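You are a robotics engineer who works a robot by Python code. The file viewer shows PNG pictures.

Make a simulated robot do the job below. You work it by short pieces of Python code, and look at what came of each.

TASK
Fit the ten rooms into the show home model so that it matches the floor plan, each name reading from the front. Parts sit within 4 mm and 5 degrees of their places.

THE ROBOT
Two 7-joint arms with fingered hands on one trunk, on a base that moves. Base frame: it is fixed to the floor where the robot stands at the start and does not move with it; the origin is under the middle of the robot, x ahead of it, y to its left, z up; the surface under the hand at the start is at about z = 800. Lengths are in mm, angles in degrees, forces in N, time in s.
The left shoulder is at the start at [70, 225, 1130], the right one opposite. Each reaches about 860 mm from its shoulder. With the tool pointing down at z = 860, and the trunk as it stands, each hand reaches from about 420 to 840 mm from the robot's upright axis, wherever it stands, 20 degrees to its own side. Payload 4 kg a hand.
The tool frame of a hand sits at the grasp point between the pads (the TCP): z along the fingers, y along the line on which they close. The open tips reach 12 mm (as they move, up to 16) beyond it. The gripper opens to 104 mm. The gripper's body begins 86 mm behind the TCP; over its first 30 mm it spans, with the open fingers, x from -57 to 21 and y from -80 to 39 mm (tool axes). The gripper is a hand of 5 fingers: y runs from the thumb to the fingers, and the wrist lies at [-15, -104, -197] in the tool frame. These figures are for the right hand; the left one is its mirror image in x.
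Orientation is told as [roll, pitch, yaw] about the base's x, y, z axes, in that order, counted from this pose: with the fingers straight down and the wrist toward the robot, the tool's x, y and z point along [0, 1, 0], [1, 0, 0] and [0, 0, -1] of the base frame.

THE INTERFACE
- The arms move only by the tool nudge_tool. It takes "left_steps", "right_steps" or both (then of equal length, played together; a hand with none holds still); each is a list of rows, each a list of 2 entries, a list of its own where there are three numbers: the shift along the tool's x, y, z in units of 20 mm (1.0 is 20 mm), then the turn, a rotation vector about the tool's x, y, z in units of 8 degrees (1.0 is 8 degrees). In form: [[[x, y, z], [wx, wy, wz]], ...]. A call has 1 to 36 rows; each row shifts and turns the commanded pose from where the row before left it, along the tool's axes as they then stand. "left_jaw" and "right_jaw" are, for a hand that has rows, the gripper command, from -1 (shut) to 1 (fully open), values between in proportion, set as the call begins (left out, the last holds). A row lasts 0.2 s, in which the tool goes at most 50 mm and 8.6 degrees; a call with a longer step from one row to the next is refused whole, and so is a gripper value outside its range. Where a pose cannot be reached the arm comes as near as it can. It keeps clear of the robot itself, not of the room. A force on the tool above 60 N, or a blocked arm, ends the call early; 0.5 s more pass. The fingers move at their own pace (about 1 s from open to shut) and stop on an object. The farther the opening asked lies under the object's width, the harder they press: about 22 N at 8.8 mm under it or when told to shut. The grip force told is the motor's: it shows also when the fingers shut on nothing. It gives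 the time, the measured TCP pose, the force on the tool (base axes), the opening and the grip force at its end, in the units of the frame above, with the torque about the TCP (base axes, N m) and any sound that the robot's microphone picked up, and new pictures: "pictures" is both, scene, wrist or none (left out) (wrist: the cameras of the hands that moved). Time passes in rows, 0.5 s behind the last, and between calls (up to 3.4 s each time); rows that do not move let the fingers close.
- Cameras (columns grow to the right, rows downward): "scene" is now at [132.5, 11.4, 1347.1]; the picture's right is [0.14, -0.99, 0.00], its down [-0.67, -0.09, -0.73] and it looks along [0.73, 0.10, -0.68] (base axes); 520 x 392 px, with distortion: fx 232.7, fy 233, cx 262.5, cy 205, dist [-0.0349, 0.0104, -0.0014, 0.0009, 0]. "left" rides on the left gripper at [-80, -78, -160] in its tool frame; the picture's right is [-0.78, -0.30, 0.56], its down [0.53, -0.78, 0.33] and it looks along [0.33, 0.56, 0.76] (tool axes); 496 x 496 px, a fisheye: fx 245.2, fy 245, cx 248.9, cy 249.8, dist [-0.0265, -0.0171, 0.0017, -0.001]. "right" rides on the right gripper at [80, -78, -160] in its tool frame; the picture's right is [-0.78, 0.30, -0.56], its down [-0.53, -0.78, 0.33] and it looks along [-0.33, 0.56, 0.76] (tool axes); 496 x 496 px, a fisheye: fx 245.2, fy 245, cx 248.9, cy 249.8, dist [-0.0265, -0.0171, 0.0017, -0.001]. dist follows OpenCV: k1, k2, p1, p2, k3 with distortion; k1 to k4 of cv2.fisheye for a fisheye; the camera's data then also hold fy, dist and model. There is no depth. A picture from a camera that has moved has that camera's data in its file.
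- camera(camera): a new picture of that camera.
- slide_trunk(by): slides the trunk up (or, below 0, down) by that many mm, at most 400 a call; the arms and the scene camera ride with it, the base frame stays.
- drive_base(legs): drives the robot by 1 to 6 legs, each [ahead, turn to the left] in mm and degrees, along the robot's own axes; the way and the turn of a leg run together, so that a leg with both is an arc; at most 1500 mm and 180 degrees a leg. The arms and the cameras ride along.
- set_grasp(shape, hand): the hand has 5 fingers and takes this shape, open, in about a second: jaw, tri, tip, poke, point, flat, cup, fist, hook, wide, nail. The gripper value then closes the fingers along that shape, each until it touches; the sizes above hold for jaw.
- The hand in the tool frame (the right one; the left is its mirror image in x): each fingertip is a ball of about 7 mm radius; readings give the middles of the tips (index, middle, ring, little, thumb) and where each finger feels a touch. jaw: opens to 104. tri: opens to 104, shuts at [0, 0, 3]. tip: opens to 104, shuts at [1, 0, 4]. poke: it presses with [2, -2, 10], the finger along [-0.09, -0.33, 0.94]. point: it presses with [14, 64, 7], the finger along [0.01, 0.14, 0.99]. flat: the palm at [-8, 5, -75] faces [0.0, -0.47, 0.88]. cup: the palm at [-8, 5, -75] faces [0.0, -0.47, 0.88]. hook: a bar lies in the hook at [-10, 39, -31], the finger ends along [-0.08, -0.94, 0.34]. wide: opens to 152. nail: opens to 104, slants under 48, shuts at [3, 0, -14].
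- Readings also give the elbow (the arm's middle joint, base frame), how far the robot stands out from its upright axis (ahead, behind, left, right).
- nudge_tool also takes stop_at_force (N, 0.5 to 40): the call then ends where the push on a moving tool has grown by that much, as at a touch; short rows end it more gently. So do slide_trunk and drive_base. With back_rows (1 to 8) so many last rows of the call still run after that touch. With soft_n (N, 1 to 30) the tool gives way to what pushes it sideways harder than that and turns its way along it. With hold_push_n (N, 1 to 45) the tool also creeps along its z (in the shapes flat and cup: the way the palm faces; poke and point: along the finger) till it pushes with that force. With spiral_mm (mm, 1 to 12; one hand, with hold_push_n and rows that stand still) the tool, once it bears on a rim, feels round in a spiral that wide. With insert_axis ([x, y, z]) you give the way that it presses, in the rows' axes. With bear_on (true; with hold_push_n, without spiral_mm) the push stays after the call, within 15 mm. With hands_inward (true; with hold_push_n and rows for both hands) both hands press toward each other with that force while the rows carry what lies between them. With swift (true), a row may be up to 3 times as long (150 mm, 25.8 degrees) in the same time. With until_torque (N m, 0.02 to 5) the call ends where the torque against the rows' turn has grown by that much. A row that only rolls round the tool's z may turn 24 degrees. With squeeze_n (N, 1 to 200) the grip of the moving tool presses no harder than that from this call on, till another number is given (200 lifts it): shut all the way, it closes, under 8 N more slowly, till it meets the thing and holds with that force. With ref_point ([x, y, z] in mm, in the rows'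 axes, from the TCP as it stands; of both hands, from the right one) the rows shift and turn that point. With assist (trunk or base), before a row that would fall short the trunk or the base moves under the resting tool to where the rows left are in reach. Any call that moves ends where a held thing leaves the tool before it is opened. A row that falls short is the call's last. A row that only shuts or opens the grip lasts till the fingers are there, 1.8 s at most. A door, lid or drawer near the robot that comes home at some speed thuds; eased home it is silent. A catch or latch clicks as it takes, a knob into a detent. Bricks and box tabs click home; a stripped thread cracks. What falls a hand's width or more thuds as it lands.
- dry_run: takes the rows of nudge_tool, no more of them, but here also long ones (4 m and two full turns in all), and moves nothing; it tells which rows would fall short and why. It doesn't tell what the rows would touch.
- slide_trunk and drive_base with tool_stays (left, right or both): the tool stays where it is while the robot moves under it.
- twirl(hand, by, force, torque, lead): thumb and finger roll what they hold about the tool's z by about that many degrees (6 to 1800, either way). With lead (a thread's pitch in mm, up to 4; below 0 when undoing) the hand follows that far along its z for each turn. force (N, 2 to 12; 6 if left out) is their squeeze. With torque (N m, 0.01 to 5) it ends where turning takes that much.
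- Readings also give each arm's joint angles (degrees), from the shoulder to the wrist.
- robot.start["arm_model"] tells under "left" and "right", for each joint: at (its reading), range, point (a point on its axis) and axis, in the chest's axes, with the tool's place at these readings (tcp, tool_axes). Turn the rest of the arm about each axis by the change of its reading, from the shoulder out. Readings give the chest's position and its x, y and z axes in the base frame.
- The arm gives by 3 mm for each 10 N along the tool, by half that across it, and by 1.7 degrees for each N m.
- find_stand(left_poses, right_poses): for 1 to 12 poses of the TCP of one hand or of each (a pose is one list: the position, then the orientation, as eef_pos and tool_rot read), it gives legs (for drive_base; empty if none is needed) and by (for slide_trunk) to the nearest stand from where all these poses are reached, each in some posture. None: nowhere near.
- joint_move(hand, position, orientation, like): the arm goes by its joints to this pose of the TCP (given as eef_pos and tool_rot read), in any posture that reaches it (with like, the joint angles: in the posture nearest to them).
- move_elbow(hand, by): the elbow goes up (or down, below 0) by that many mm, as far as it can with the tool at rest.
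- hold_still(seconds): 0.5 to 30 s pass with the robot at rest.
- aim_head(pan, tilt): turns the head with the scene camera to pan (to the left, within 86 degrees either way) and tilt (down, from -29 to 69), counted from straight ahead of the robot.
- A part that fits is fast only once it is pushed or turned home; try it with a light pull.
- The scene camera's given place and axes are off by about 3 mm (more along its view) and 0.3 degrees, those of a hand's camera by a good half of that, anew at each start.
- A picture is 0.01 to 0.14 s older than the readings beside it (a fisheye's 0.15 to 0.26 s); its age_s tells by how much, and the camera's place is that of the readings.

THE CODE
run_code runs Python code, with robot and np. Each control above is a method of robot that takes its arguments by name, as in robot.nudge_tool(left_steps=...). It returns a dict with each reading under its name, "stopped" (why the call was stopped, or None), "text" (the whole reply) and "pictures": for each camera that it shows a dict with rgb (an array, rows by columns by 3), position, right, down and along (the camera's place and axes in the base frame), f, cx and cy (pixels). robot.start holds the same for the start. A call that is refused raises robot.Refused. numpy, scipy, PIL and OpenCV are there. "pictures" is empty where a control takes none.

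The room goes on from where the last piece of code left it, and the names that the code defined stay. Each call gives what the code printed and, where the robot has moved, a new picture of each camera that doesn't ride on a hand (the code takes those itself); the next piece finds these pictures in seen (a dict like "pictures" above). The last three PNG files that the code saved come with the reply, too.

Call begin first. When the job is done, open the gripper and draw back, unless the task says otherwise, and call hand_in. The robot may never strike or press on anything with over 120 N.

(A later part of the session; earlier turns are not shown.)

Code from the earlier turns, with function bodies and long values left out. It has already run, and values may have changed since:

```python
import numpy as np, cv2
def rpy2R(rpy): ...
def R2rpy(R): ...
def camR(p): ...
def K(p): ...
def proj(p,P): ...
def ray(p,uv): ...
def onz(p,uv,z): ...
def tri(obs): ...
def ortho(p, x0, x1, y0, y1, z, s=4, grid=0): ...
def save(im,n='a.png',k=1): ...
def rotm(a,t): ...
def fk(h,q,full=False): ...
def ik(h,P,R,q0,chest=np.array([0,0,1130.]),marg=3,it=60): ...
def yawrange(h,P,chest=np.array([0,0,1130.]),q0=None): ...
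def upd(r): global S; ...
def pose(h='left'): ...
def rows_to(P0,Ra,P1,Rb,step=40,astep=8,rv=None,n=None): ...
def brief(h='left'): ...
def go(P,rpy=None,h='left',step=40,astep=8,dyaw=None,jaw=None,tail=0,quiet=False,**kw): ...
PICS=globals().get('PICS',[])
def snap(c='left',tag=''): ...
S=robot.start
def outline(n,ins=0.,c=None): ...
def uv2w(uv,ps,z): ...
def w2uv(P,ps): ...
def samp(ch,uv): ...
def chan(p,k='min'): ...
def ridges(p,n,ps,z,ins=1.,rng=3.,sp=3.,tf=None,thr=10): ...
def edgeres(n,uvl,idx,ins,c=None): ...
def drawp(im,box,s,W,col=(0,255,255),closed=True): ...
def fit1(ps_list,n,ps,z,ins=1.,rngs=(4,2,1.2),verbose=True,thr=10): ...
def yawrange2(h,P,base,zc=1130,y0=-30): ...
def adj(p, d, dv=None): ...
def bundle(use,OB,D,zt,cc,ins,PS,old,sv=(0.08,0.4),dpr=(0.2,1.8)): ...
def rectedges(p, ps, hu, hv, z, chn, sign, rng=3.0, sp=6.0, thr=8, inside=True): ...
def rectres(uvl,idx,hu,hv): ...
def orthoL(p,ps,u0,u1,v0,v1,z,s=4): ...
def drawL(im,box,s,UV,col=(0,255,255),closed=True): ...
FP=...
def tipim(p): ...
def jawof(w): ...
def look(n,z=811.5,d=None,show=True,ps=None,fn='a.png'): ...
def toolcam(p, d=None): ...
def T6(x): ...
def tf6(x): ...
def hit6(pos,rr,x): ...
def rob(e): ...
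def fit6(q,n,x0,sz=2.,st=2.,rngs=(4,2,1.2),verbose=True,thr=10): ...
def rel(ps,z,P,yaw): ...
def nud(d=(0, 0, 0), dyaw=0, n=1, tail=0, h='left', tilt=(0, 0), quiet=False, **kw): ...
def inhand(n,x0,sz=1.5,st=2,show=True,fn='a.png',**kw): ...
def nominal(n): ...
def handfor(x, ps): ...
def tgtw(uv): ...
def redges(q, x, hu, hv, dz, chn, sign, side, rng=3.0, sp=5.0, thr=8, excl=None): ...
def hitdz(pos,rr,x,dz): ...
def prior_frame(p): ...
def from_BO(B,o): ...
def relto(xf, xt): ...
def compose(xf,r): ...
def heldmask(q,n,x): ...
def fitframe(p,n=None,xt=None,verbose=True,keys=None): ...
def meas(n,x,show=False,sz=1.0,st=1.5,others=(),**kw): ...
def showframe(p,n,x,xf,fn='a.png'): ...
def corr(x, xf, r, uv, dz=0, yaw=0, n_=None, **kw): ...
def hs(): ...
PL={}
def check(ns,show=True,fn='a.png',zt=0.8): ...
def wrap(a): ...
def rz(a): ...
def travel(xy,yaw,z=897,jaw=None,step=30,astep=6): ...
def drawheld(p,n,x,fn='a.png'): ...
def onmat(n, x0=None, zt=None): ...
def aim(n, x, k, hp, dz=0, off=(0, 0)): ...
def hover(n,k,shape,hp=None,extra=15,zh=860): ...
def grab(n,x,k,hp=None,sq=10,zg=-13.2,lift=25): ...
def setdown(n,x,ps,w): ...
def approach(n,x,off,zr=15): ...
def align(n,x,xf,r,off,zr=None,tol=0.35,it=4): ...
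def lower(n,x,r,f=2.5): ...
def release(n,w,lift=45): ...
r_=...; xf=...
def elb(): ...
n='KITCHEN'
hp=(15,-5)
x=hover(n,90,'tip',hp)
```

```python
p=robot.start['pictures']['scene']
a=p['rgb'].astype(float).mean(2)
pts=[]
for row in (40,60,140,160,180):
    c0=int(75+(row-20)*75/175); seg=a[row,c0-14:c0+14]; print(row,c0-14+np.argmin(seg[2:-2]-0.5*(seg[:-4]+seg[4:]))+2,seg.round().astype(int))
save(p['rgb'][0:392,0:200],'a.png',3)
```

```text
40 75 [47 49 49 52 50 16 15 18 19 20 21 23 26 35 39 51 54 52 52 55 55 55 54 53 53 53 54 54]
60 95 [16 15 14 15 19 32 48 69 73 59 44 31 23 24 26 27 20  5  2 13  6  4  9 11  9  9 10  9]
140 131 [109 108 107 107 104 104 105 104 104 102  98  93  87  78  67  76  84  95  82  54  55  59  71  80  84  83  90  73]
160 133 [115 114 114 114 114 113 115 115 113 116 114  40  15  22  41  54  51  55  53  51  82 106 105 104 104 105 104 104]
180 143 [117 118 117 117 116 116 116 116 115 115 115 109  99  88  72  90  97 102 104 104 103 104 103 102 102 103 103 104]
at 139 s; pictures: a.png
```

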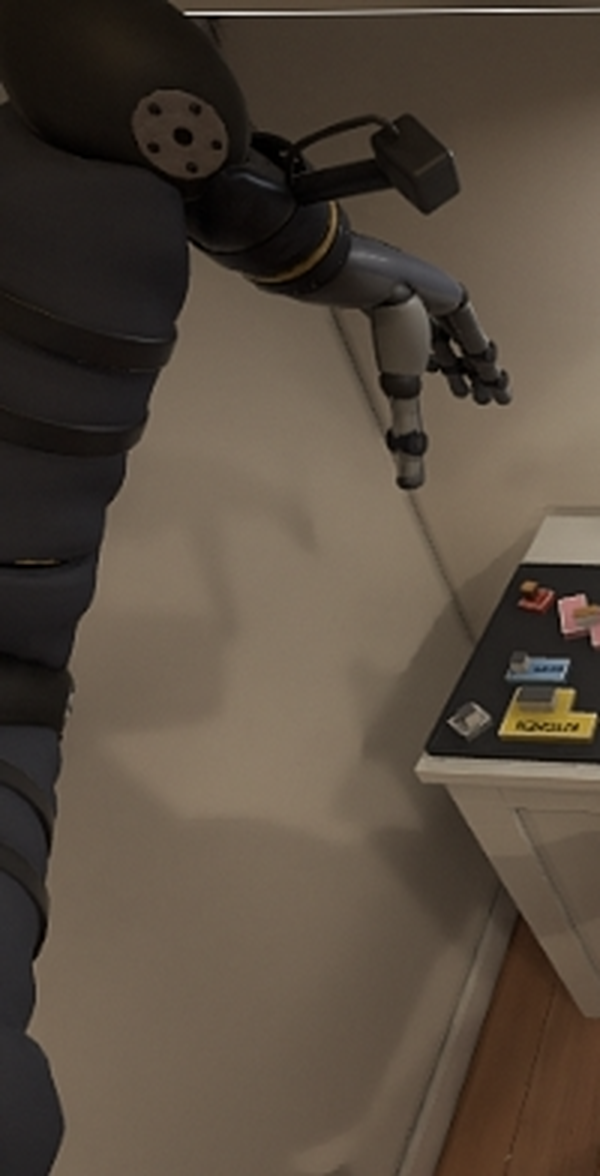

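```python
rr=ray(p,[[143,180],[111,104],[156,211]]); t5=np.radians(5.22); fw=np.array([np.cos(t5),np.sin(t5),0]); lf=np.array([-np.sin(t5),np.cos(t5),0])
back=onz(p,[[181,171],[290,174]],803); db=(back@fw); print(db)
W=p['position']+rr*((db.mean()+3-p['position']@fw)/(rr@fw))[:,None]; print(W,W@lf)
print('foot',onz(p,[[143,390],[165,325],[172,305]],0)@lf,'elbow',np.array(S['left_elbow'])@lf)
```

```text
[908.24 906.98]
[[ 856.63  632.35  749.6 ]
 [ 856.68  631.82 1069.85]
 [ 856.48  633.97  562.97]] [551.79 551.26 553.42]
foot [564.01 560.31 557.57] elbow 481.97349069763897
at 139 s; pictures: none, as the robot has not moved
```

```python
def elb(): 
    e=np.array(S['left_elbow']); print('   elbow',e,'wall gap',round(555-e@lf-70))
upd(robot.move_elbow(hand='left',by=-170)); brief(); elb(); print(S['text'].split('\n')[-1])
```

```text
t 141.7 left [542.9, 323.5, 859.0] [0.0, 0.1, -84.6] F [0.1, -0.1, 0.3] w 47.2 g 0.0 q [154, 121, -141, 106, 100, -92, -66]  | 
   elbow [250.4 476.2 984.3] wall gap 34
head pan, tilt: [7.9, 42.8]
at 142 s; pictures: scene
```

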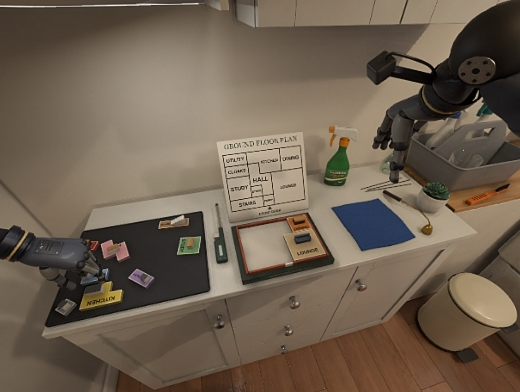

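```python
nud((0,0,80),n=6); elb()
upd(robot.drive_base(legs=[[0,-26],[70,0]])); print(S['robot x, y, heading'],S['stopped']); brief(); elb()
if not S['stopped']:
    upd(robot.drive_base(legs=[[0,38],[-60,0],[0,-10]])); print(S['robot x, y, heading'],S['stopped']); brief(); elb()
```

```text
t 143.2 left [541.5, 322.8, 939.8] [-0.1, 0.0, -84.7] F [0.9, -0.5, -0.4] w 47.2 g 0.0 q [139, 110, -124, 108, 113, -91, -62]  | 
   elbow [ 260.7  498.9 1047.8] wall gap 12
[131.1, -60.7, -42.9] None
t 146.1 left [693.3, 41.7, 940.3] [0.0, 0.1, -110.6] F [-0.2, 0.2, 0.2] w 47.2 g 0.1 q [139, 110, -124, 108, 113, -90, -62]  | 
   elbow [ 517.1  324.7 1050.2] wall gap 209
[75.5, -52.4, -14.8] None
t 150.2 left [522.4, 297.5, 939.3] [-0.1, 0.2, -82.6] F [-0.3, -0.2, 0.0] w 47.2 g 0.1 q [139, 110, -124, 108, 113, -90, -62]  | 
   elbow [ 232.7  464.5 1049.7] wall gap 44
at 150 s; pictures: scene
```

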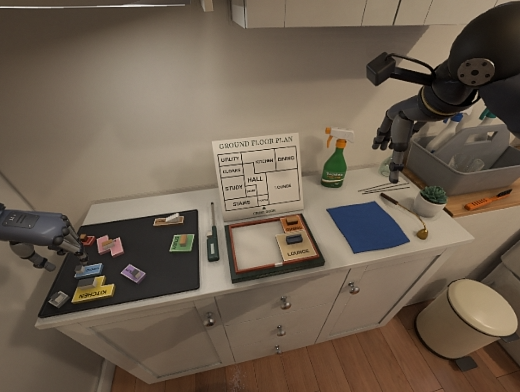

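```python
upd(robot.move_elbow(hand='left',by=120)); brief(); elb()
x=hover(n,90,'tip',hp); elb()
```

```text
t 152.4 left [522.7, 297.2, 939.3] [-0.1, 0.2, -82.6] F [0.0, -0.7, -0.1] w 47.2 g 0.1 q [96, 105, -97, 107, 122, -75, -70]  | 
   elbow [ 218.9  473.8 1141.9] wall gap 33
t 153.3 left [538.7, 320.8, 896.7] [-0.1, 0.0, -83.9] F [-0.1, -0.2, 0.7] w 47.2 g 0.0 q [95, 102, -103, 99, 124, -73, -80]  | 
t 154.2 left [541.8, 323.8, 860.0] [-0.1, 0.1, -84.3] F [0.0, 0.3, -0.8] w 47.2 g 0.1 q [93, 101, -107, 97, 126, -69, -84]  | 
  KITCHEN [ 17.1   -5.59 -89.9  -47.43  -0.12   0.1 ] sd [0.15 0.11 0.13 0.31 0.18 0.17] n [17 22 40 10 12 12] mad 0.03
   elbow [ 246.1  471.2 1129.2] wall gap 38
at 154 s; pictures: scene, l.png
```

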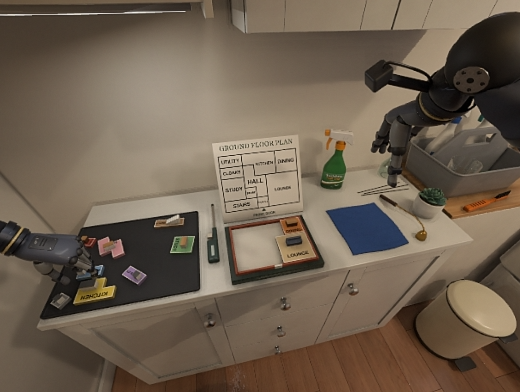

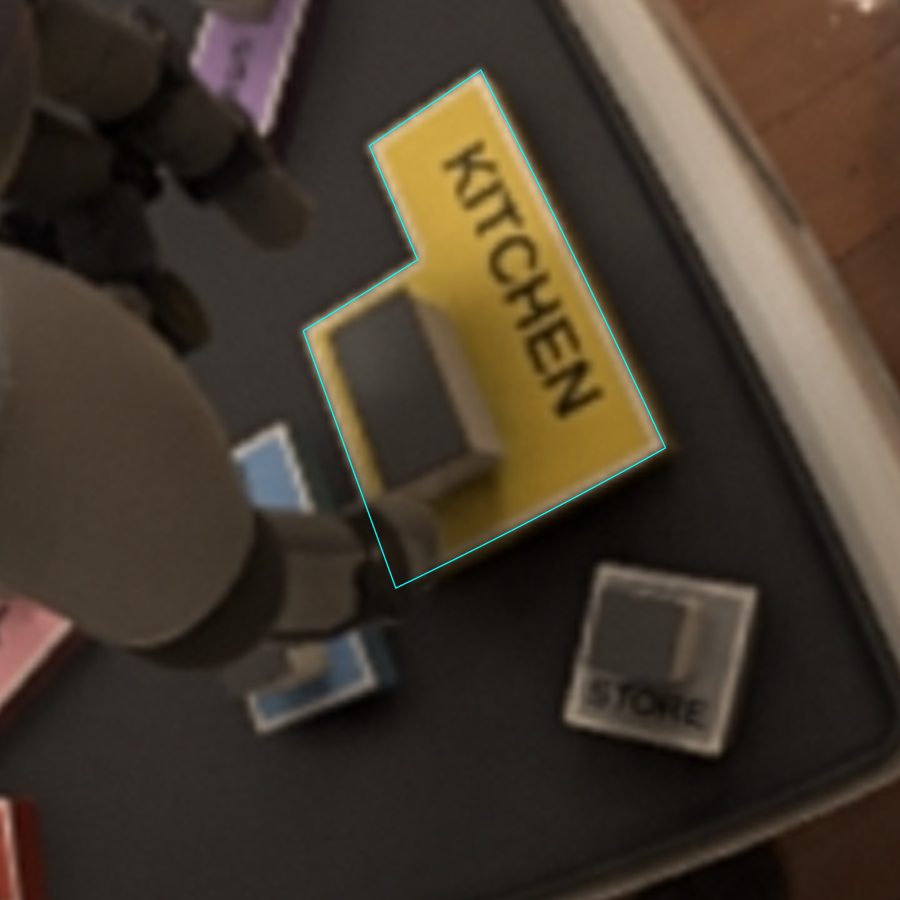

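```python
x=grab(n,x,90,hp,sq=12); elb()
```

```text
t 156.9 left [541.4, 321.6, 828.5] [0.0, 0.1, -84.3] F [0.0, -0.6, 0.2] w 47.2 g 0.1 q [91, 99, -110, 96, 127, -64, -88]  | 
  KITCHEN [ 15.65  -5.91 -89.97 -16.15   0.02   0.12] sd [0.17 0.12 0.14 0.31 0.18 0.17] n [19 16 40 10 12 12] mad 0.06
t 158.8 left [540.0, 321.1, 825.8] [0.0, 0.1, -84.3] F [0.6, -0.2, -0.2] w 47.2 g 0.0 q [91, 99, -111, 96, 127, -63, -88]  | 
t 161.1 left [540.1, 321.1, 825.9] [0.0, 0.1, -84.3] F [-0.9, -0.2, 0.5] w 29.9 g 12.0 q [91, 99, -111, 96, 127, -63, -88]  | 
   touch [[-1.0, 18.2, 4.7], None, None, None, [0.3, -15.7, 3.5]] [-0.04, -0.05, 0.24]
  KITCHEN [ 16.49  -4.89 -90.73 -13.07  -0.56   0.55] sd [0.25 0.18 0.16 0.46 0.38 0.37] n [16 15 40 10 12  6] mad 0.03
t 162.5 left [539.8, 321.8, 851.1] [0.0, 0.1, -84.3] F [0.9, -0.3, 0.3] w 29.8 g 11.9 q [92, 100, -107, 98, 126, -67, -85]  | 
   touch [[-0.8, 18.3, 4.1], None, None, None, [-0.6, -15.5, 2.9]] None
  KITCHEN [ 16.38  -4.8  -90.8  -13.25  -1.41   0.06] sd [0.24 0.17 0.16 0.43 0.42 0.36] n [13 15 40 10 12  6] mad 0.04
   elbow [ 248.3  472.6 1129.9] wall gap 37
at 163 s; pictures: scene, a.png
```

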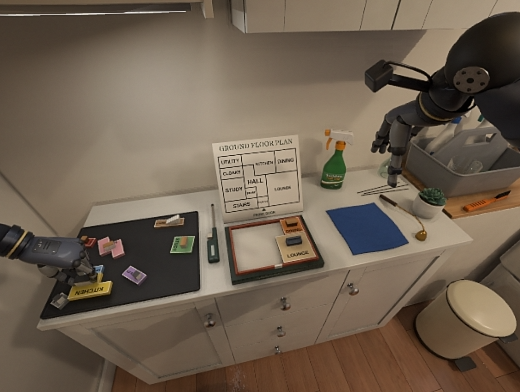

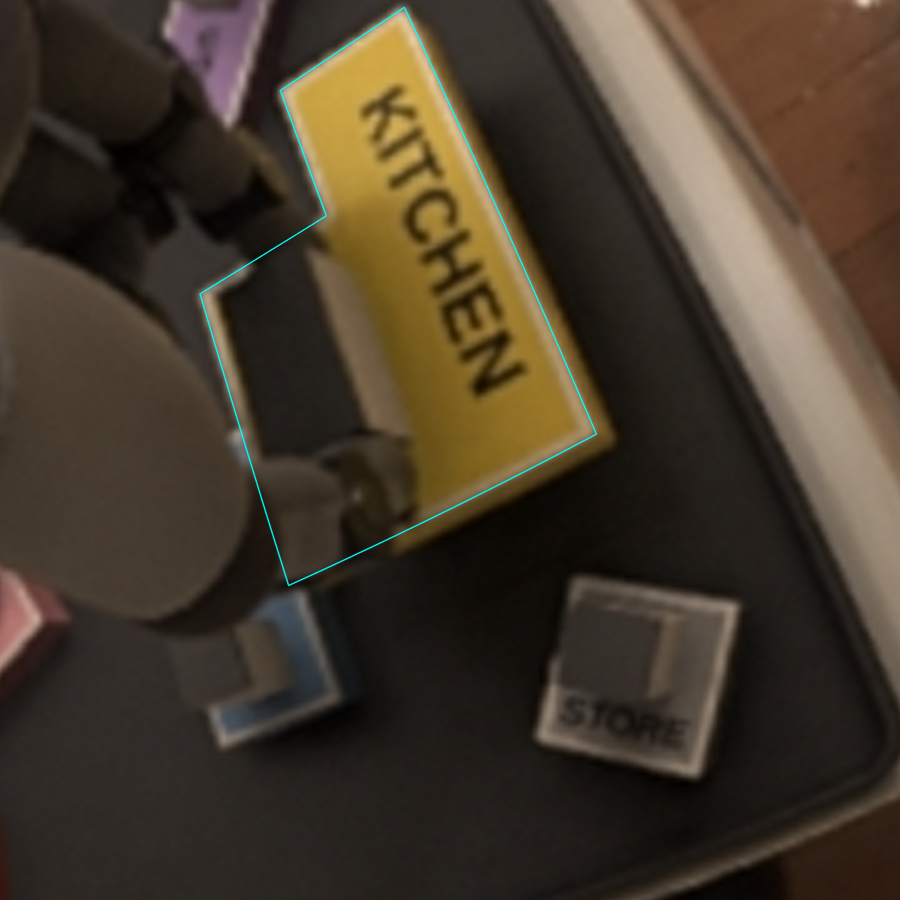

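```python
setdown(n,x,[663,205,-84],46); elb()
hp=(10,-7.5); x=hover(n,0,'tip',hp); x=grab(n,x,0,hp,sq=12); elb()
```

```text
t 167.1 left [646.7, 209.8, 877.9] [-0.4, -0.1, 7.0] F [-0.3, 0.2, 0.0] w 28.8 g 11.6 q [83, 84, -94, 121, 49, -65, 70]  | 
t 168.5 left [645.7, 208.7, 832.1] [0.1, -0.2, 6.9] F [-1.4, 0.0, -0.9] w 28.8 g 12.8 q [78, 82, -96, 119, 42, -61, 76]  | 
t 170.6 left [644.9, 208.9, 827.0] [0.1, -0.2, 6.9] F [-0.1, 0.5, 1.4] w 28.8 g 12.4 q [80, 81, -101, 119, 41, -60, 77] STOP:stopped in row 8 (left hand): the force on the tool changed by as much as was asked; the commanded pose now lies on the row's line, as far along as the tool got | 
   touch [[-0.5, 16.7, 4.2], None, None, None, [-0.8, -16.0, 3.0]] None
t 172.4 left [645.0, 208.9, 826.7] [0.1, -0.1, 6.9] F [-0.2, 0.5, 0.1] w 45.8 g 0.1 q [80, 81, -101, 119, 41, -60, 77]  | 
t 173.8 left [645.9, 208.7, 861.0] [0.1, -0.2, 6.9] F [-0.7, -0.1, -0.7] w 45.8 g 0.1 q [84, 83, -97, 121, 46, -63, 73]  | 
  KITCHEN [ 16.33  -4.6  -90.12 -46.8    0.14  -0.2 ] sd [0.15 0.11 0.13 0.32 0.17 0.17] n [17 22 40 10 12 12] mad 0.03
[661.73 206.2  -83.17]
   elbow [ 345.2  444.5 1125.9] wall gap 74
t 178.5 left [652.5, 212.5, 896.8] [0.0, 0.0, -83.2] F [0.1, -0.9, 0.1] w 33.8 g 0.0 q [81, 78, -87, 89, 122, -67, -67]  | 
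t 179.7 left [649.5, 213.2, 860.3] [0.0, 0.0, -83.1] F [-0.4, -0.4, 0.4] w 33.8 g 0.0 q [76, 78, -86, 88, 122, -63, -69]  | 
  KITCHEN [ 10.05  10.64  -0.26 -46.19   0.13  -0.04] sd [0.19 0.14 0.14 0.4  0.18 0.19] n [21 25 40  0 11  5] mad 0.04
t 182.2 left [650.0, 211.2, 829.9] [0.0, 0.0, -83.6] F [-1.0, 0.2, 1.2] w 33.8 g 0.1 q [73, 76, -87, 86, 123, -60, -72]  | 
  KITCHEN [  7.62  10.17   0.32 -16.44   0.17   0.06] sd [0.22 0.15 0.2  0.37 0.18 0.18] n [16 25 23  0  2  6] mad 0.04
t 184.2 left [651.1, 210.2, 825.5] [0.0, 0.0, -83.1] F [0.9, -0.2, -1.0] w 33.8 g 0.2 q [72, 76, -87, 86, 123, -59, -72]  | 
t 186.6 left [651.1, 210.1, 825.7] [0.0, 0.0, -83.1] F [-0.8, 0.4, -0.1] w 14.0 g 11.8 q [72, 76, -87, 86, 123, -59, -72]  | 
   touch [[-0.7, 8.7, 3.7], None, None, None, [-1.1, -8.7, 3.5]] [0.0, -0.08, 0.08]
  KITCHEN [  8.75   9.54  -2.69 -13.04  -0.21   0.26] sd [0.28 0.2  0.26 0.56 0.41 0.46] n [16 25 24  0  1  2] mad 0.02
t 188.1 left [651.0, 209.7, 850.8] [0.0, 0.0, -83.0] F [-0.8, -0.4, 0.3] w 13.6 g 11.9 q [74, 77, -85, 88, 122, -62, -70]  | 
   touch [[-0.9, 9.8, 5.0], None, None, None, [-1.1, -8.8, 3.1]] None
  KITCHEN [  8.45   9.51  -2.1  -12.96  -1.51   0.03] sd [0.23 0.18 0.27 0.44 0.36 0.48] n [15 25 24  0  1  2] mad 0.02
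   elbow [ 369.1  428.4 1107.6] wall gap 92
at 188 s; pictures: scene, l.png, a.png
```

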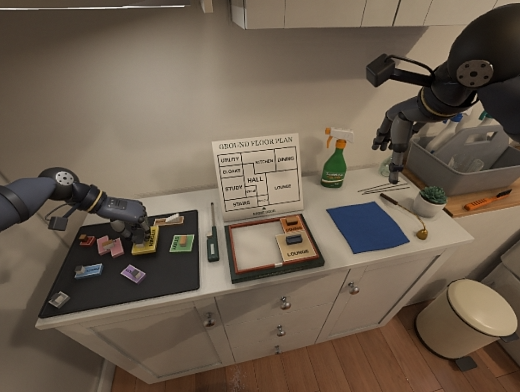

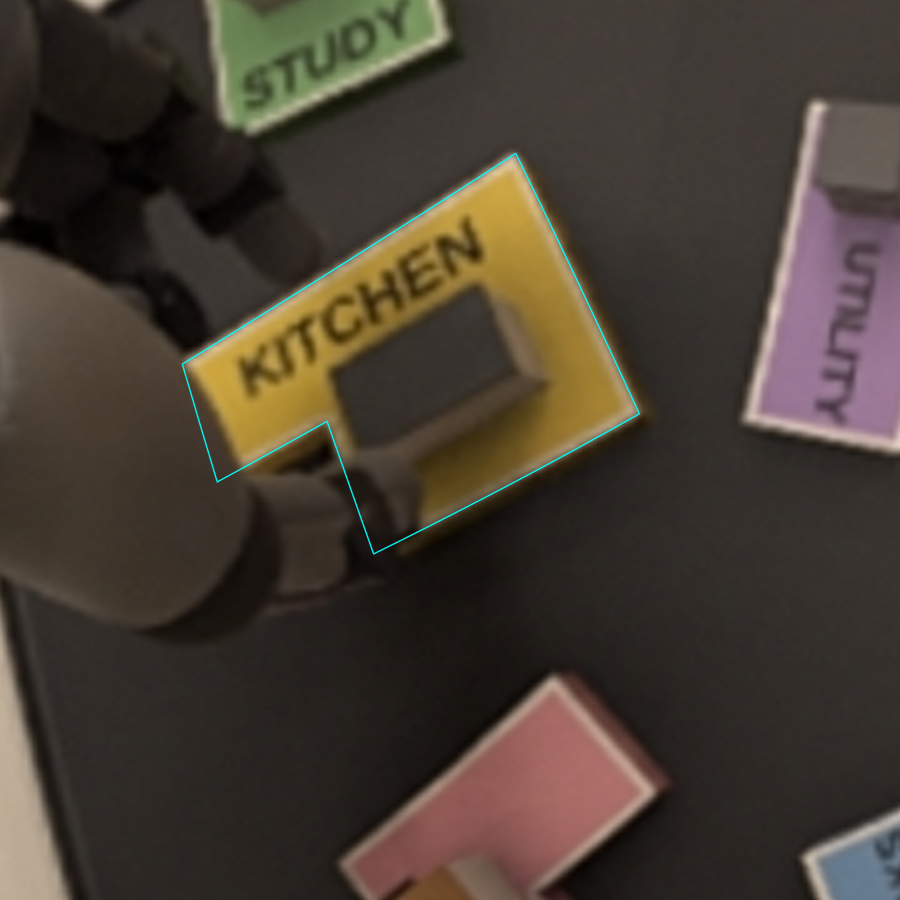

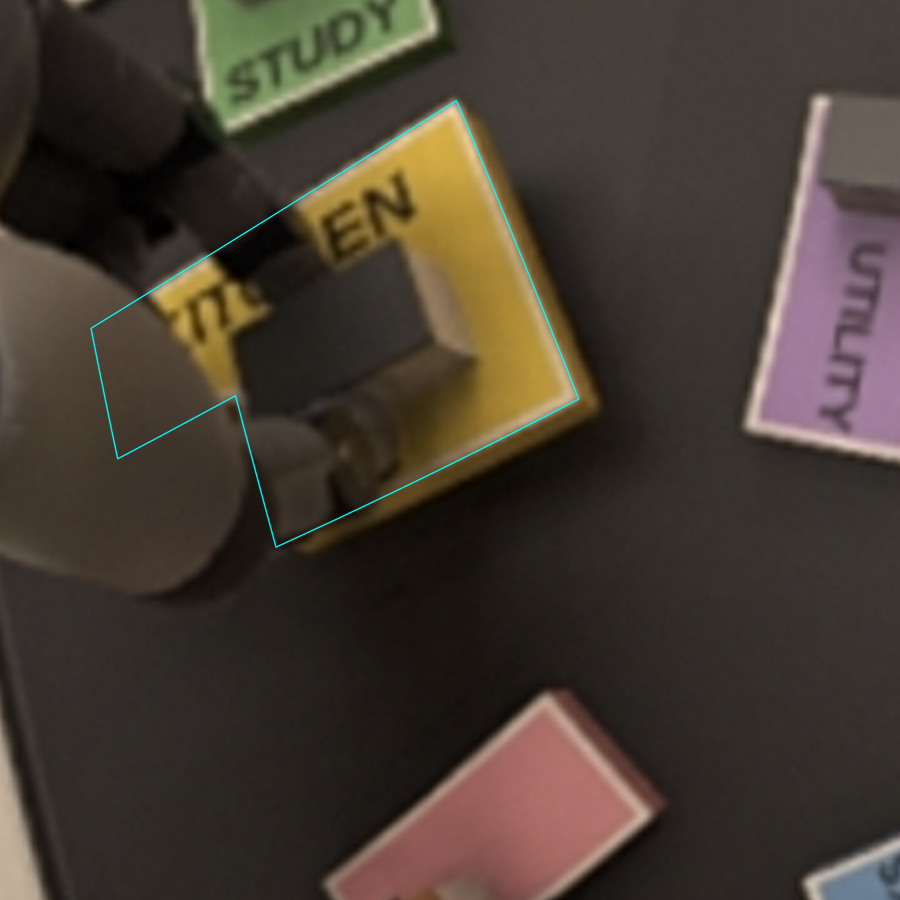

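```python
def nb(ns,zt=1.3):
    p=PICS[-1]; xf=p['xf']; q=toolcam(p); out={}
    for m in ns:
        r0=np.array([*PL[m][:3],zt,0,0],float)
        try:
            xt=fit6(q,m,compose(xf,r0),0.15,0.15,rngs=(1.5,1.0),verbose=False); out[m]=relto(xf,xt)
            print('    nb',m,'off',out[m][:2]-nominal(m),'yaw,z',out[m][2:4],' vs known',out[m][:2]-PL[m][:2])
        except Exception as e: print(m,'no fit',e)
    return out
x,xf,r_=approach(n,x,np.array([-2.0,0.1])); nb(['LOUNGE','DINING']); elb()
```

```text
t 193.1 left [653.6, -151.9, 900.8] [0.4, 0.3, 7.4] F [-0.1, 0.8, 0.1] w 12.4 g 11.3 q [85, 21, -90, 96, 49, -94, 97]  | 
t 194.2 left [655.8, -153.5, 863.1] [-0.3, -0.1, 7.3] F [-0.4, -0.1, -0.4] w 12.4 g 11.9 q [83, 21, -93, 96, 46, -91, 99]  | 
  KITCHEN [  7.97   9.21  -0.1  -13.03  -1.65  -0.26] sd [0.24 0.26 0.27 0.48 0.56 0.83] n [18 25  6  0  1  2] mad 0.02
  in frame [-1.01 44.12  1.99 18.05 -1.57 -0.59]  off nominal [-1.01 -0.88]
  KITCHEN [  8.02   9.22  -0.13 -13.08  -1.66  -0.25] sd [0.23 0.18 0.26 0.45 0.36 0.51] n [18 25 18  0  1  2] mad 0.03
  in frame [-1.98 45.36  0.12 14.2  -1.58 -0.58]  off nominal [-1.98  0.36]
    nb LOUNGE off [ 0.87 -0.77] yaw,z [-0.04  1.14]  vs known [ 0.11 -0.26]
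    nb DINING off [0.73 0.26] yaw,z [0.   1.29]  vs known [-0.05 -0.42]
   elbow [ 531.5  161.5 1086.7] wall gap 373
at 195 s; pictures: scene, a.png
```

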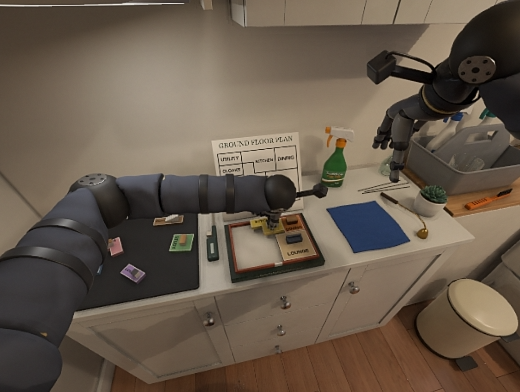

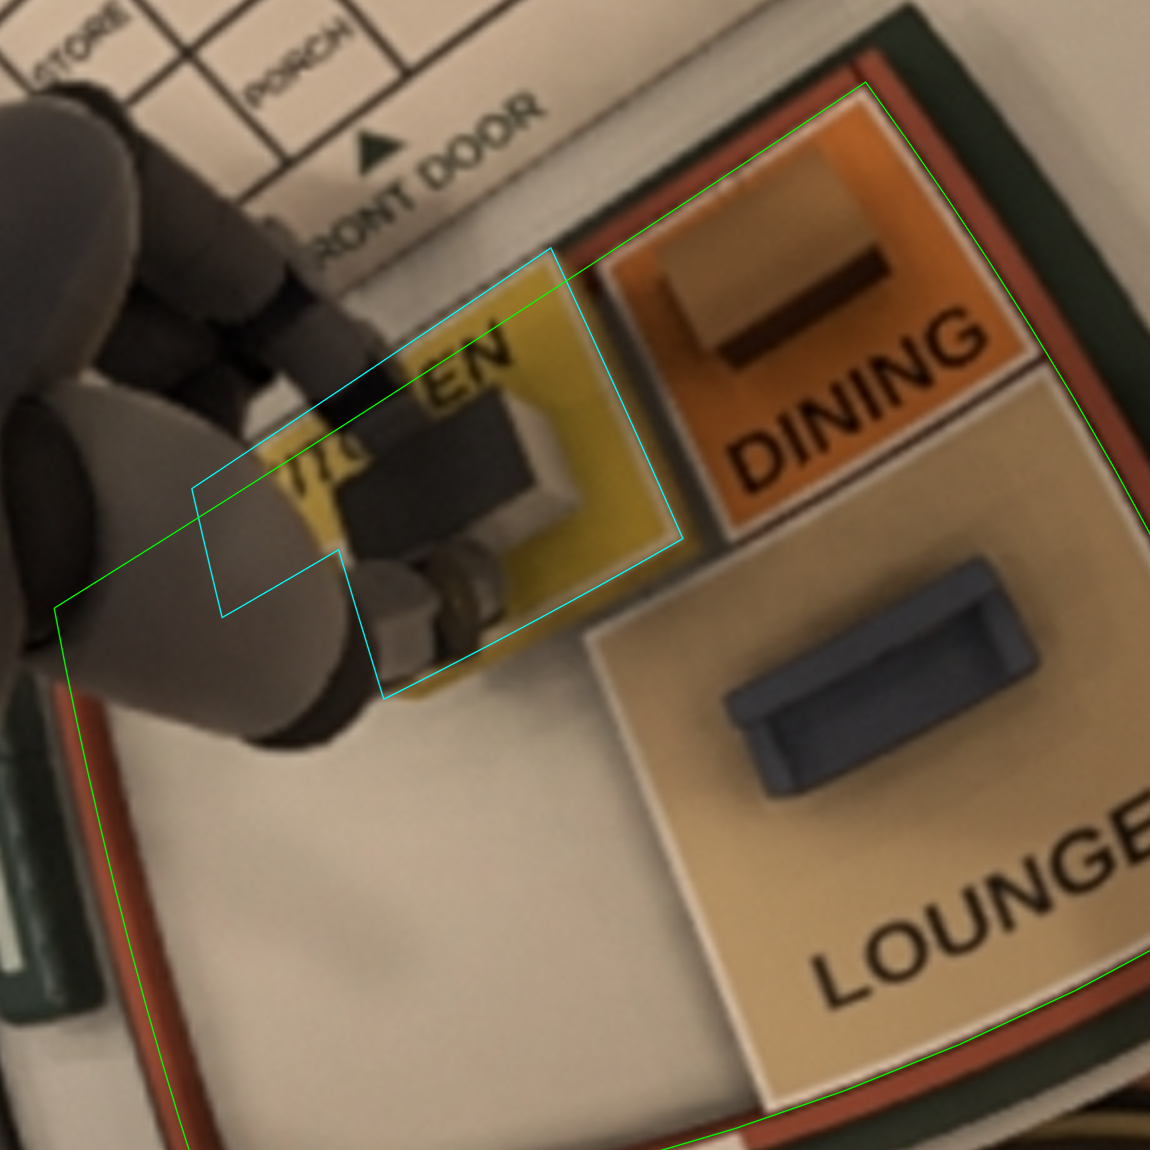

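```python
def level(r,k=1.0):
    t=np.radians(FP[2]); u=np.array([np.sin(t),-np.cos(t)]); v=np.array([np.cos(t),np.sin(t)])
    w=-k*(r[4]*u+r[5]*v); nud((0,0,0),0,n=2,tail=1,tilt=w,quiet=True)
level(r_); x,xf,r_=meas(n,x,sz=0.5)
x,xf,r_=align(n,x,xf,r_,np.array([-1.8,-0.3]),13,tol=0.25); nb(['LOUNGE','DINING'])
x,xf,r_=lower(n,x,r_); nb(['LOUNGE','DINING'])
```

```text
KITCHEN [  8.2    9.23  -0.25 -13.09  -1.11  -0.23] sd [0.33 0.26 0.34 0.48 1.04 0.84] n [17 25  0  0  1  2] mad 0.02
  in frame [-1.96 45.44 -0.2  14.14  0.24 -0.15]  off nominal [-1.96  0.44]
  KITCHEN [  8.06   9.24  -0.11 -13.14  -1.44  -0.32] sd [0.23 0.18 0.26 0.44 0.35 0.47] n [19 25 24  0  1  2] mad 0.03
  in frame [-2.58 44.63 -0.02 12.14  0.06 -0.12]  off nominal [-2.58 -0.37]
  KITCHEN [  8.1    9.3   -0.11 -13.2   -1.54  -0.07] sd [0.31 0.23 0.28 0.46 0.43 0.74] n [18 25  8  0  1  2] mad 0.03
  in frame [-1.35 45.14 -0.03 13.12 -0.02  0.11]  off nominal [-1.35  0.14]
  KITCHEN [  8.06   9.25  -0.09 -13.21  -1.52  -0.29] sd [0.23 0.18 0.27 0.45 0.35 0.47] n [19 25 22  0  1  2] mad 0.03
  in frame [-2.22 44.47 -0.02 13.   -0.01 -0.1 ]  off nominal [-2.22 -0.53]
  KITCHEN [  8.08   9.25  -0.1  -13.23  -1.5   -0.34] sd [0.23 0.18 0.27 0.45 0.35 0.47] n [19 25 23  0  1  2] mad 0.03
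  in frame [-2.14 44.65 -0.02 12.62  0.   -0.15]  off nominal [-2.14 -0.35]
    nb LOUNGE off [ 0.88 -0.79] yaw,z [-0.03  1.13]  vs known [ 0.11 -0.28]
    nb DINING off [0.75 0.24] yaw,z [0.01 1.25]  vs known [-0.03 -0.45]
t 202.7 left [655.2, -153.5, 846.8] [0.3, -1.4, 5.3] F [0.1, -0.2, 0.7] w 12.4 g 11.4 q [81, 21, -94, 96, 43, -89, 99] STOP:stopped in row 15 (left hand): the force on the tool changed by as much as was asked; the commanded pose now lies on the row's line, as far along as the tool got | 
   touch [[-0.4, 9.2, 3.8], None, None, None, [-1.5, -9.3, 3.4]] None
  KITCHEN [  8.29   9.47  -0.03 -13.29  -1.4   -0.03] sd [0.24 0.18 0.28 0.44 0.4  0.48] n [ 7 25 24  0  1  2] mad 0.03
  in frame [-1.38 45.47  0.07  0.55  0.12  0.13]  off nominal [-1.38  0.47]
    nb LOUNGE off [ 0.91 -0.82] yaw,z [0.03 1.1 ]  vs known [ 0.15 -0.32]
    nb DINING off [0.77 0.21] yaw,z [-0.01  1.26]  vs known [-0.01 -0.48]
at 203 s; pictures: scene, a.png
```

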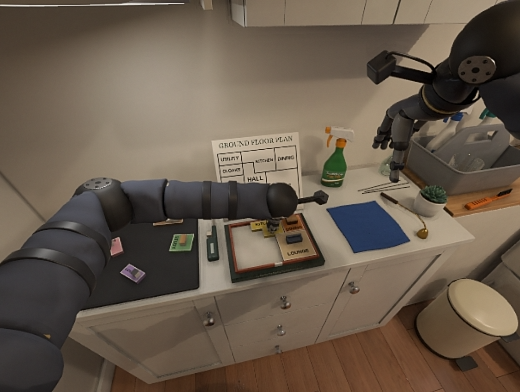

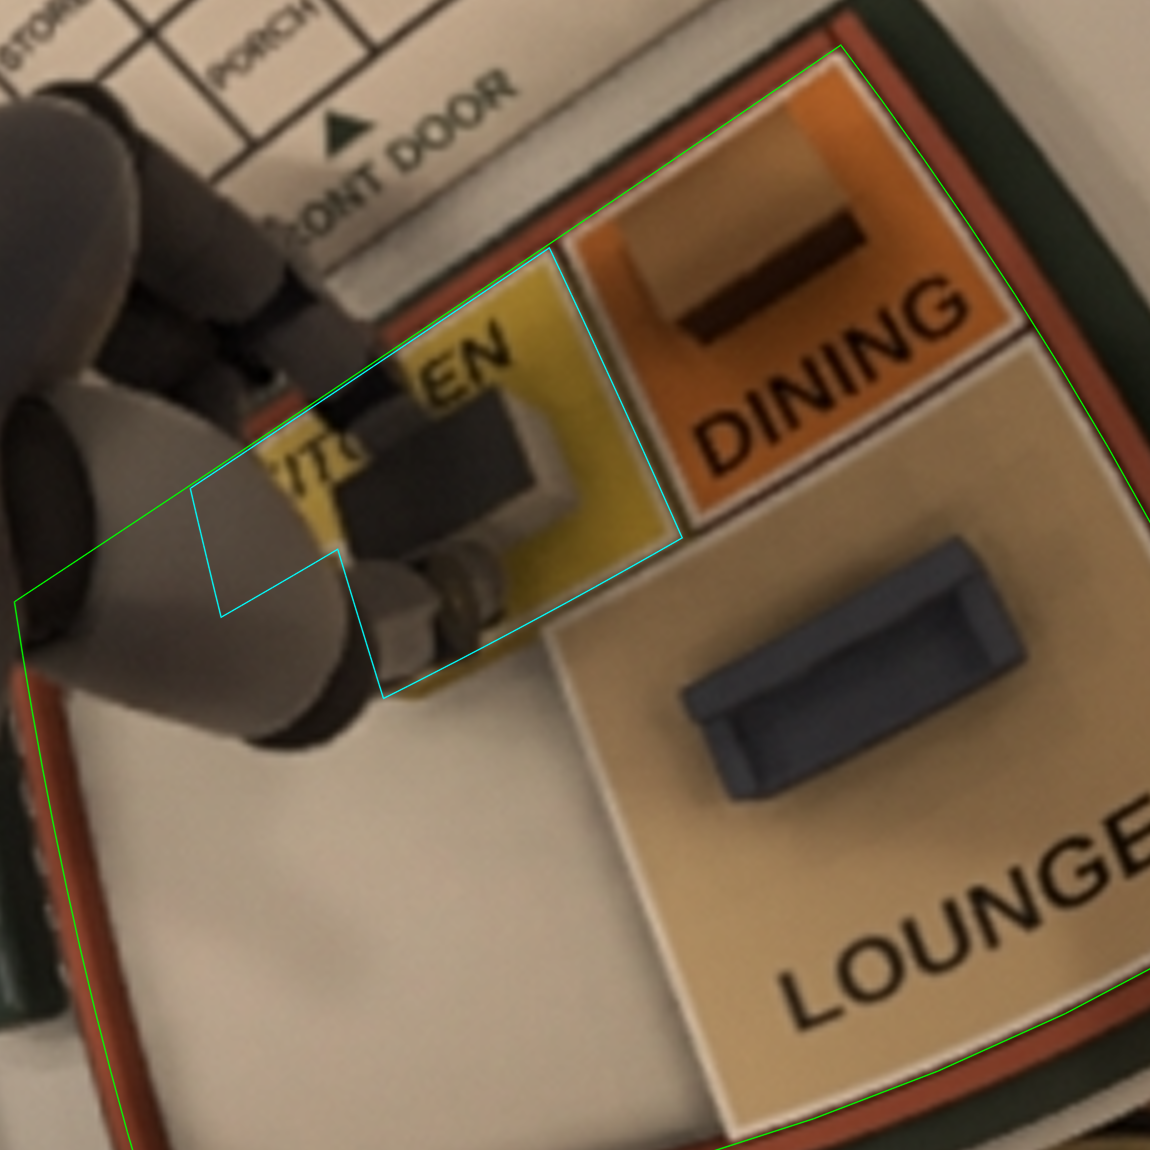

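```python
corr(x,xf,r_,nominal(n)+[1.2,0.9],dz=0.2); hs()
x,xf,r_=meas(n,x,sz=0.5); nb(['LOUNGE','DINING'])
```

```text
t 203.5 left [655.7, -154.0, 847.3] [0.3, -1.4, 5.3] F [-0.3, 0.9, 0.5] w 12.4 g 12.1 q [81, 20, -94, 95, 43, -89, 99]  | 
   touch [[-0.7, 9.4, 3.9], None, None, None, [-1.0, -9.1, 3.2]] None
   meanF [0.19, 0.33, 0.29] [0.0, -0.7, 1.0] [0.02, 0.02, -0.02]
  KITCHEN [  8.33   9.5   -0.06 -13.29  -1.56  -0.13] sd [0.27 0.54 1.   0.49 0.5  1.44] n [ 4  0 24  0  1  1] mad 0.04
  in frame [ 0.52 45.32  0.04  0.61 -0.05  0.05]  off nominal [0.52 0.32]
    nb LOUNGE off [ 0.93 -0.82] yaw,z [0.04 1.1 ]  vs known [ 0.17 -0.31]
    nb DINING off [0.82 0.21] yaw,z [0.05 1.21]  vs known [ 0.03 -0.48]
at 204 s; pictures: scene
```

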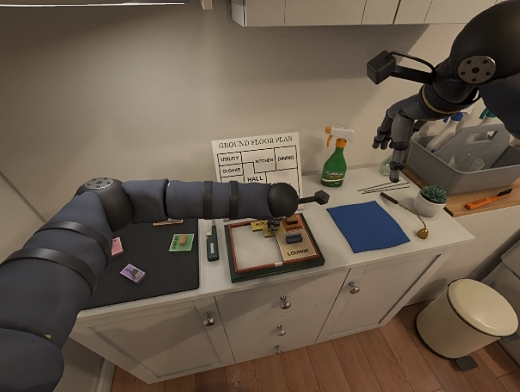

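```python
def nuv(du,dv,dz=0,**kw):
    d=uv2w((du,dv),[0,0,FP[2]],dz); return nud(d,n=2,tail=1,**kw)
nuv(0.7,0.7,quiet=True); hs()
x,xf,r_=meas(n,x,sz=0.5)
release(n,28); PL[n]=r_
PL.update(check(['LOUNGE','DINING','KITCHEN'],show=2,zt=1.3))
```

```text
meanF [-0.94, 1.15, 0.36] [-1.6, 0.7, 0.6] [0.0, 0.02, 0.0]
  KITCHEN [  7.97   8.76   0.07 -13.24  -1.54   0.17] sd [0.25 0.17 0.28 0.49 0.38 0.51] n [14 25 24  0  1  1] mad 0.02
  in frame [ 2.25 45.5   0.16  0.74  0.03  0.37]  off nominal [2.25 0.5 ]
t 208.1 left [655.5, -156.3, 846.8] [0.3, -1.4, 5.3] F [-0.1, 0.5, 0.5] w 26.0 g 0.0 q [81, 20, -94, 95, 43, -89, 98]  | 
t 209.6 left [654.9, -157.5, 892.0] [0.2, -1.4, 5.3] F [0.1, -1.3, -0.3] w 25.9 g 0.0 q [85, 21, -91, 97, 47, -93, 96]  | 
    LOUNGE off [ 0.54 -0.43] yaw,z,tilt [ 0.    1.3  -0.   -0.01]
    DINING off [ 0.46 -1.06] yaw,z,tilt [ 0.02  1.25 -0.    0.  ]
    KITCHEN off [ 0.83 -1.19] yaw,z,tilt [0.22 1.32 0.01 0.04]
at 210 s; pictures: scene, a.png
```

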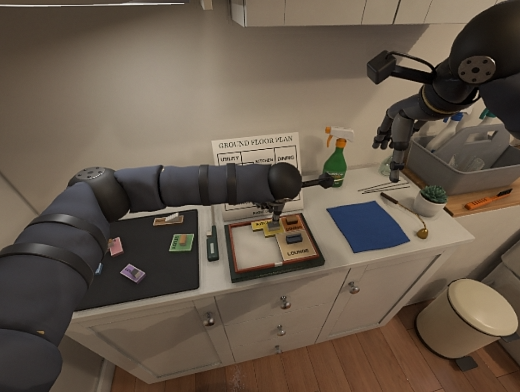

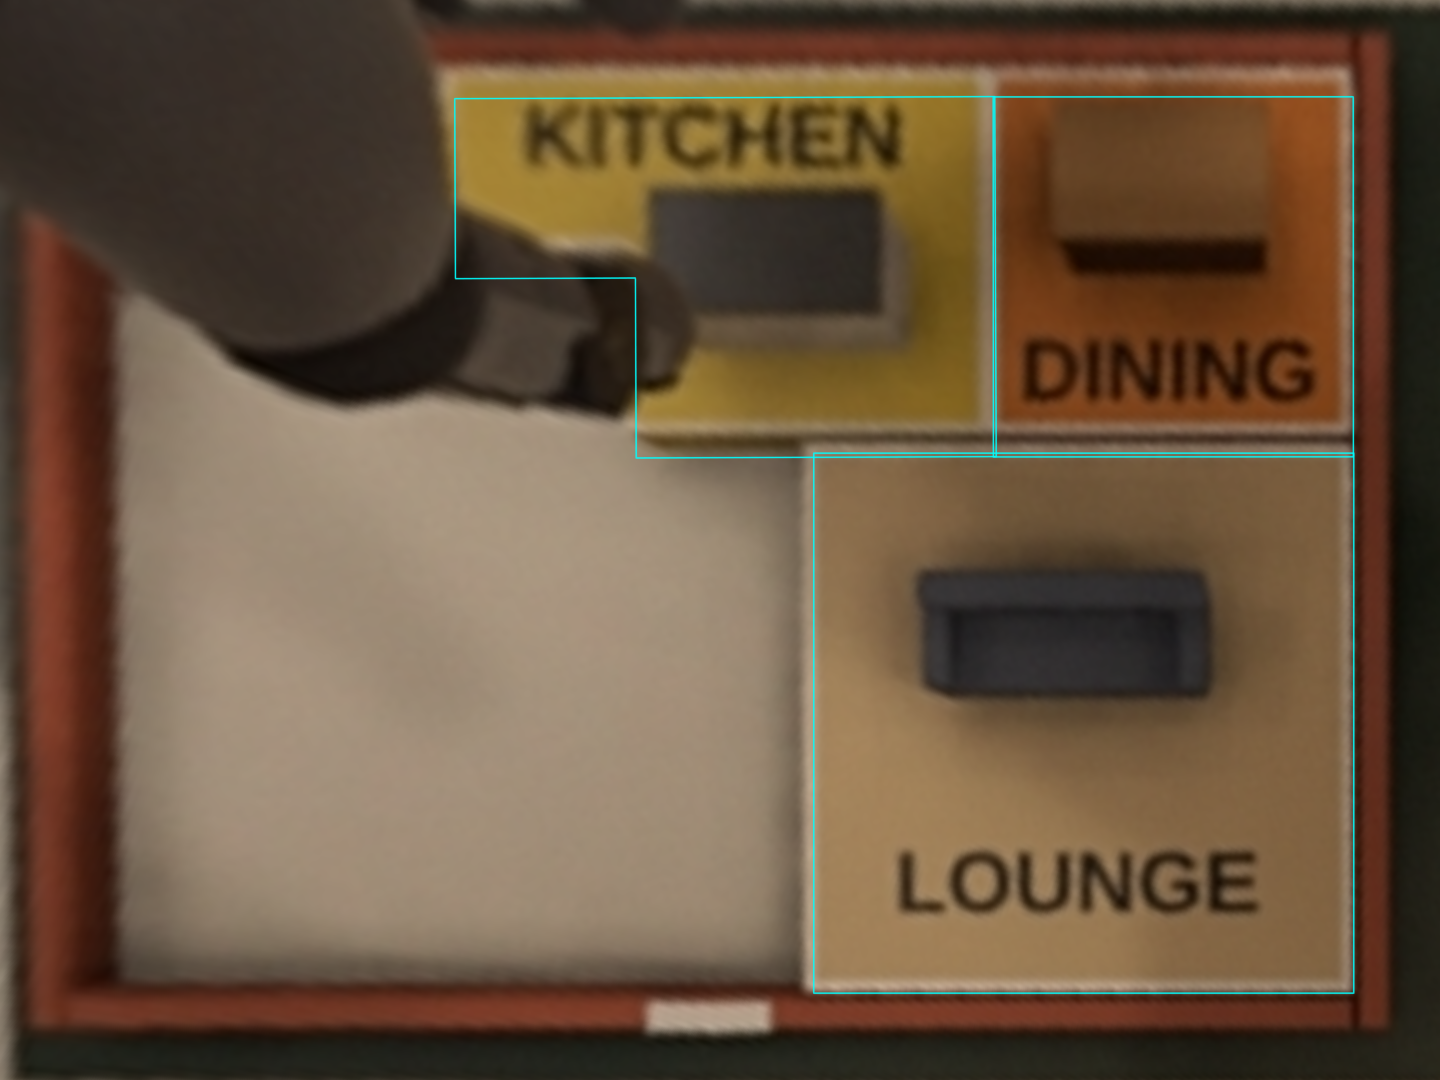

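```python
s=open('g.py').read().replace("for rg in (3,1.8):","for rg,sg in ((5,1.5),(3,0.6),(1.8,0.25)):").replace("0.5*rob(np.concatenate(E(x))/0.25),(x-x0)/[2,2,0.3,1,0.2,0.2]","0.5*rob(np.concatenate(E(x))/sg),(x-x0)/[2,2,0.3,1.5,0.2,0.2]")
open('g.py','w').write(s); exec(s)
for pp in PICS[-12:]:
    xf,_=fitframe(pp,n if 'xt' in pp else None,pp.get('xt'),verbose=False); print(xf-prior_frame(pp), xf-pp['xf'])
xf,_=fitframe(PICS[-1],verbose=2)
PL['DINING'][:2]=nominal('DINING')+[0.8,0.5]; PL['KITCHEN'][:2]=nominal('KITCHEN')+[1.2,0.5]
PL.update(check(['LOUNGE','DINING','KITCHEN'],show=2,zt=1.3))
```

```text
Traceback (most recent call last):
  File "code44", line 5, in <module>
    xf,_=fitframe(pp,n if 'xt' in pp else None,pp.get('xt'),verbose=False); print(xf-prior_frame(pp), xf-pp['xf'])
                                                                                                         ~~^^^^^^
KeyError: 'xf'
at 210 s; pictures: none, as the robot has not moved
```

```python
for pp in PICS[-12:]:
    if 'xf' not in pp: continue
    xf,_=fitframe(pp,n if 'xt' in pp else None,pp.get('xt'),verbose=False); print(xf-prior_frame(pp), xf-pp['xf'])
xf,_=fitframe(PICS[-1],verbose=2)
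PL['DINING'][:2]=nominal('DINING')+[0.8,0.5]; PL['KITCHEN'][:2]=nominal('KITCHEN')+[1.2,0.5]
PL.update(check(['LOUNGE','DINING','KITCHEN'],show=2,zt=1.3))
```

```text
[ 0.46  0.7  -0.1  -2.16 -0.05  0.01] [-0.   -0.    0.   -0.01  0.01  0.  ]
[ 1.05  0.25 -0.24 -0.82 -0.04  0.1 ] [-0.   -0.    0.   -0.01  0.    0.  ]
[ 1.69 -0.18  0.04 -0.31  0.12  0.3 ] [-0. -0. -0. -0.  0.  0.]
[ 1.62 -1.48 -0.07  0.25  0.04  0.07] [ 0.  0.  0.  0. -0. -0.]
[ 1.36  0.53 -0.02  1.02 -0.02  0.09] [ 0.    0.   -0.    0.01 -0.   -0.  ]
[ 0.59 -0.26 -0.03 -0.45 -0.01  0.02] [-0. -0.  0. -0.  0.  0.]
[ 0.38 -0.47 -0.05 -0.3  -0.01  0.04] [-0. -0.  0. -0.  0.  0.]
[ 0.51 -0.29 -0.02  0.19 -0.13  0.15] [ 0. -0. -0.  0. -0. -0.]
[ 1.53 -0.36 -0.08  0.12 -0.12  0.14] [ 0.  0. -0.  0. -0. -0.]
[ 1.11 -0.29 -0.14 -0.08 -0.08  0.16] [-0. -0.  0. -0.  0.  0.]
[ 1.17 -0.27  0.06  5.48  0.12 -0.05] [0.89 0.5  0.01 4.68 0.23 0.09]
  frame [-38.24  11.62  -0.06 -53.05  -1.42  -0.18] d [ 1.17 -0.27  0.06  5.48  0.12 -0.05] sd [0.08 0.08 0.04 0.1  0.11 0.08]
     green {0: (40, 0.05), 1: (34, -0.05), 2: (21, -0.02), 3: (21, 0.17)}
     redout {0: (35, 0.01), 1: (29, 0.02), 2: (18, 0.1), 3: (24, -0.13)}
    LOUNGE off [ 0.82 -0.76] yaw,z,tilt [ 0.01  0.98 -0.04 -0.  ]
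    DINING off [0.57 0.28] yaw,z,tilt [-0.03  1.48 -0.15  0.06]
    KITCHEN off [2.36 0.47] yaw,z,tilt [ 0.1   1.09 -0.14  0.03]
at 210 s; pictures: a.png
```

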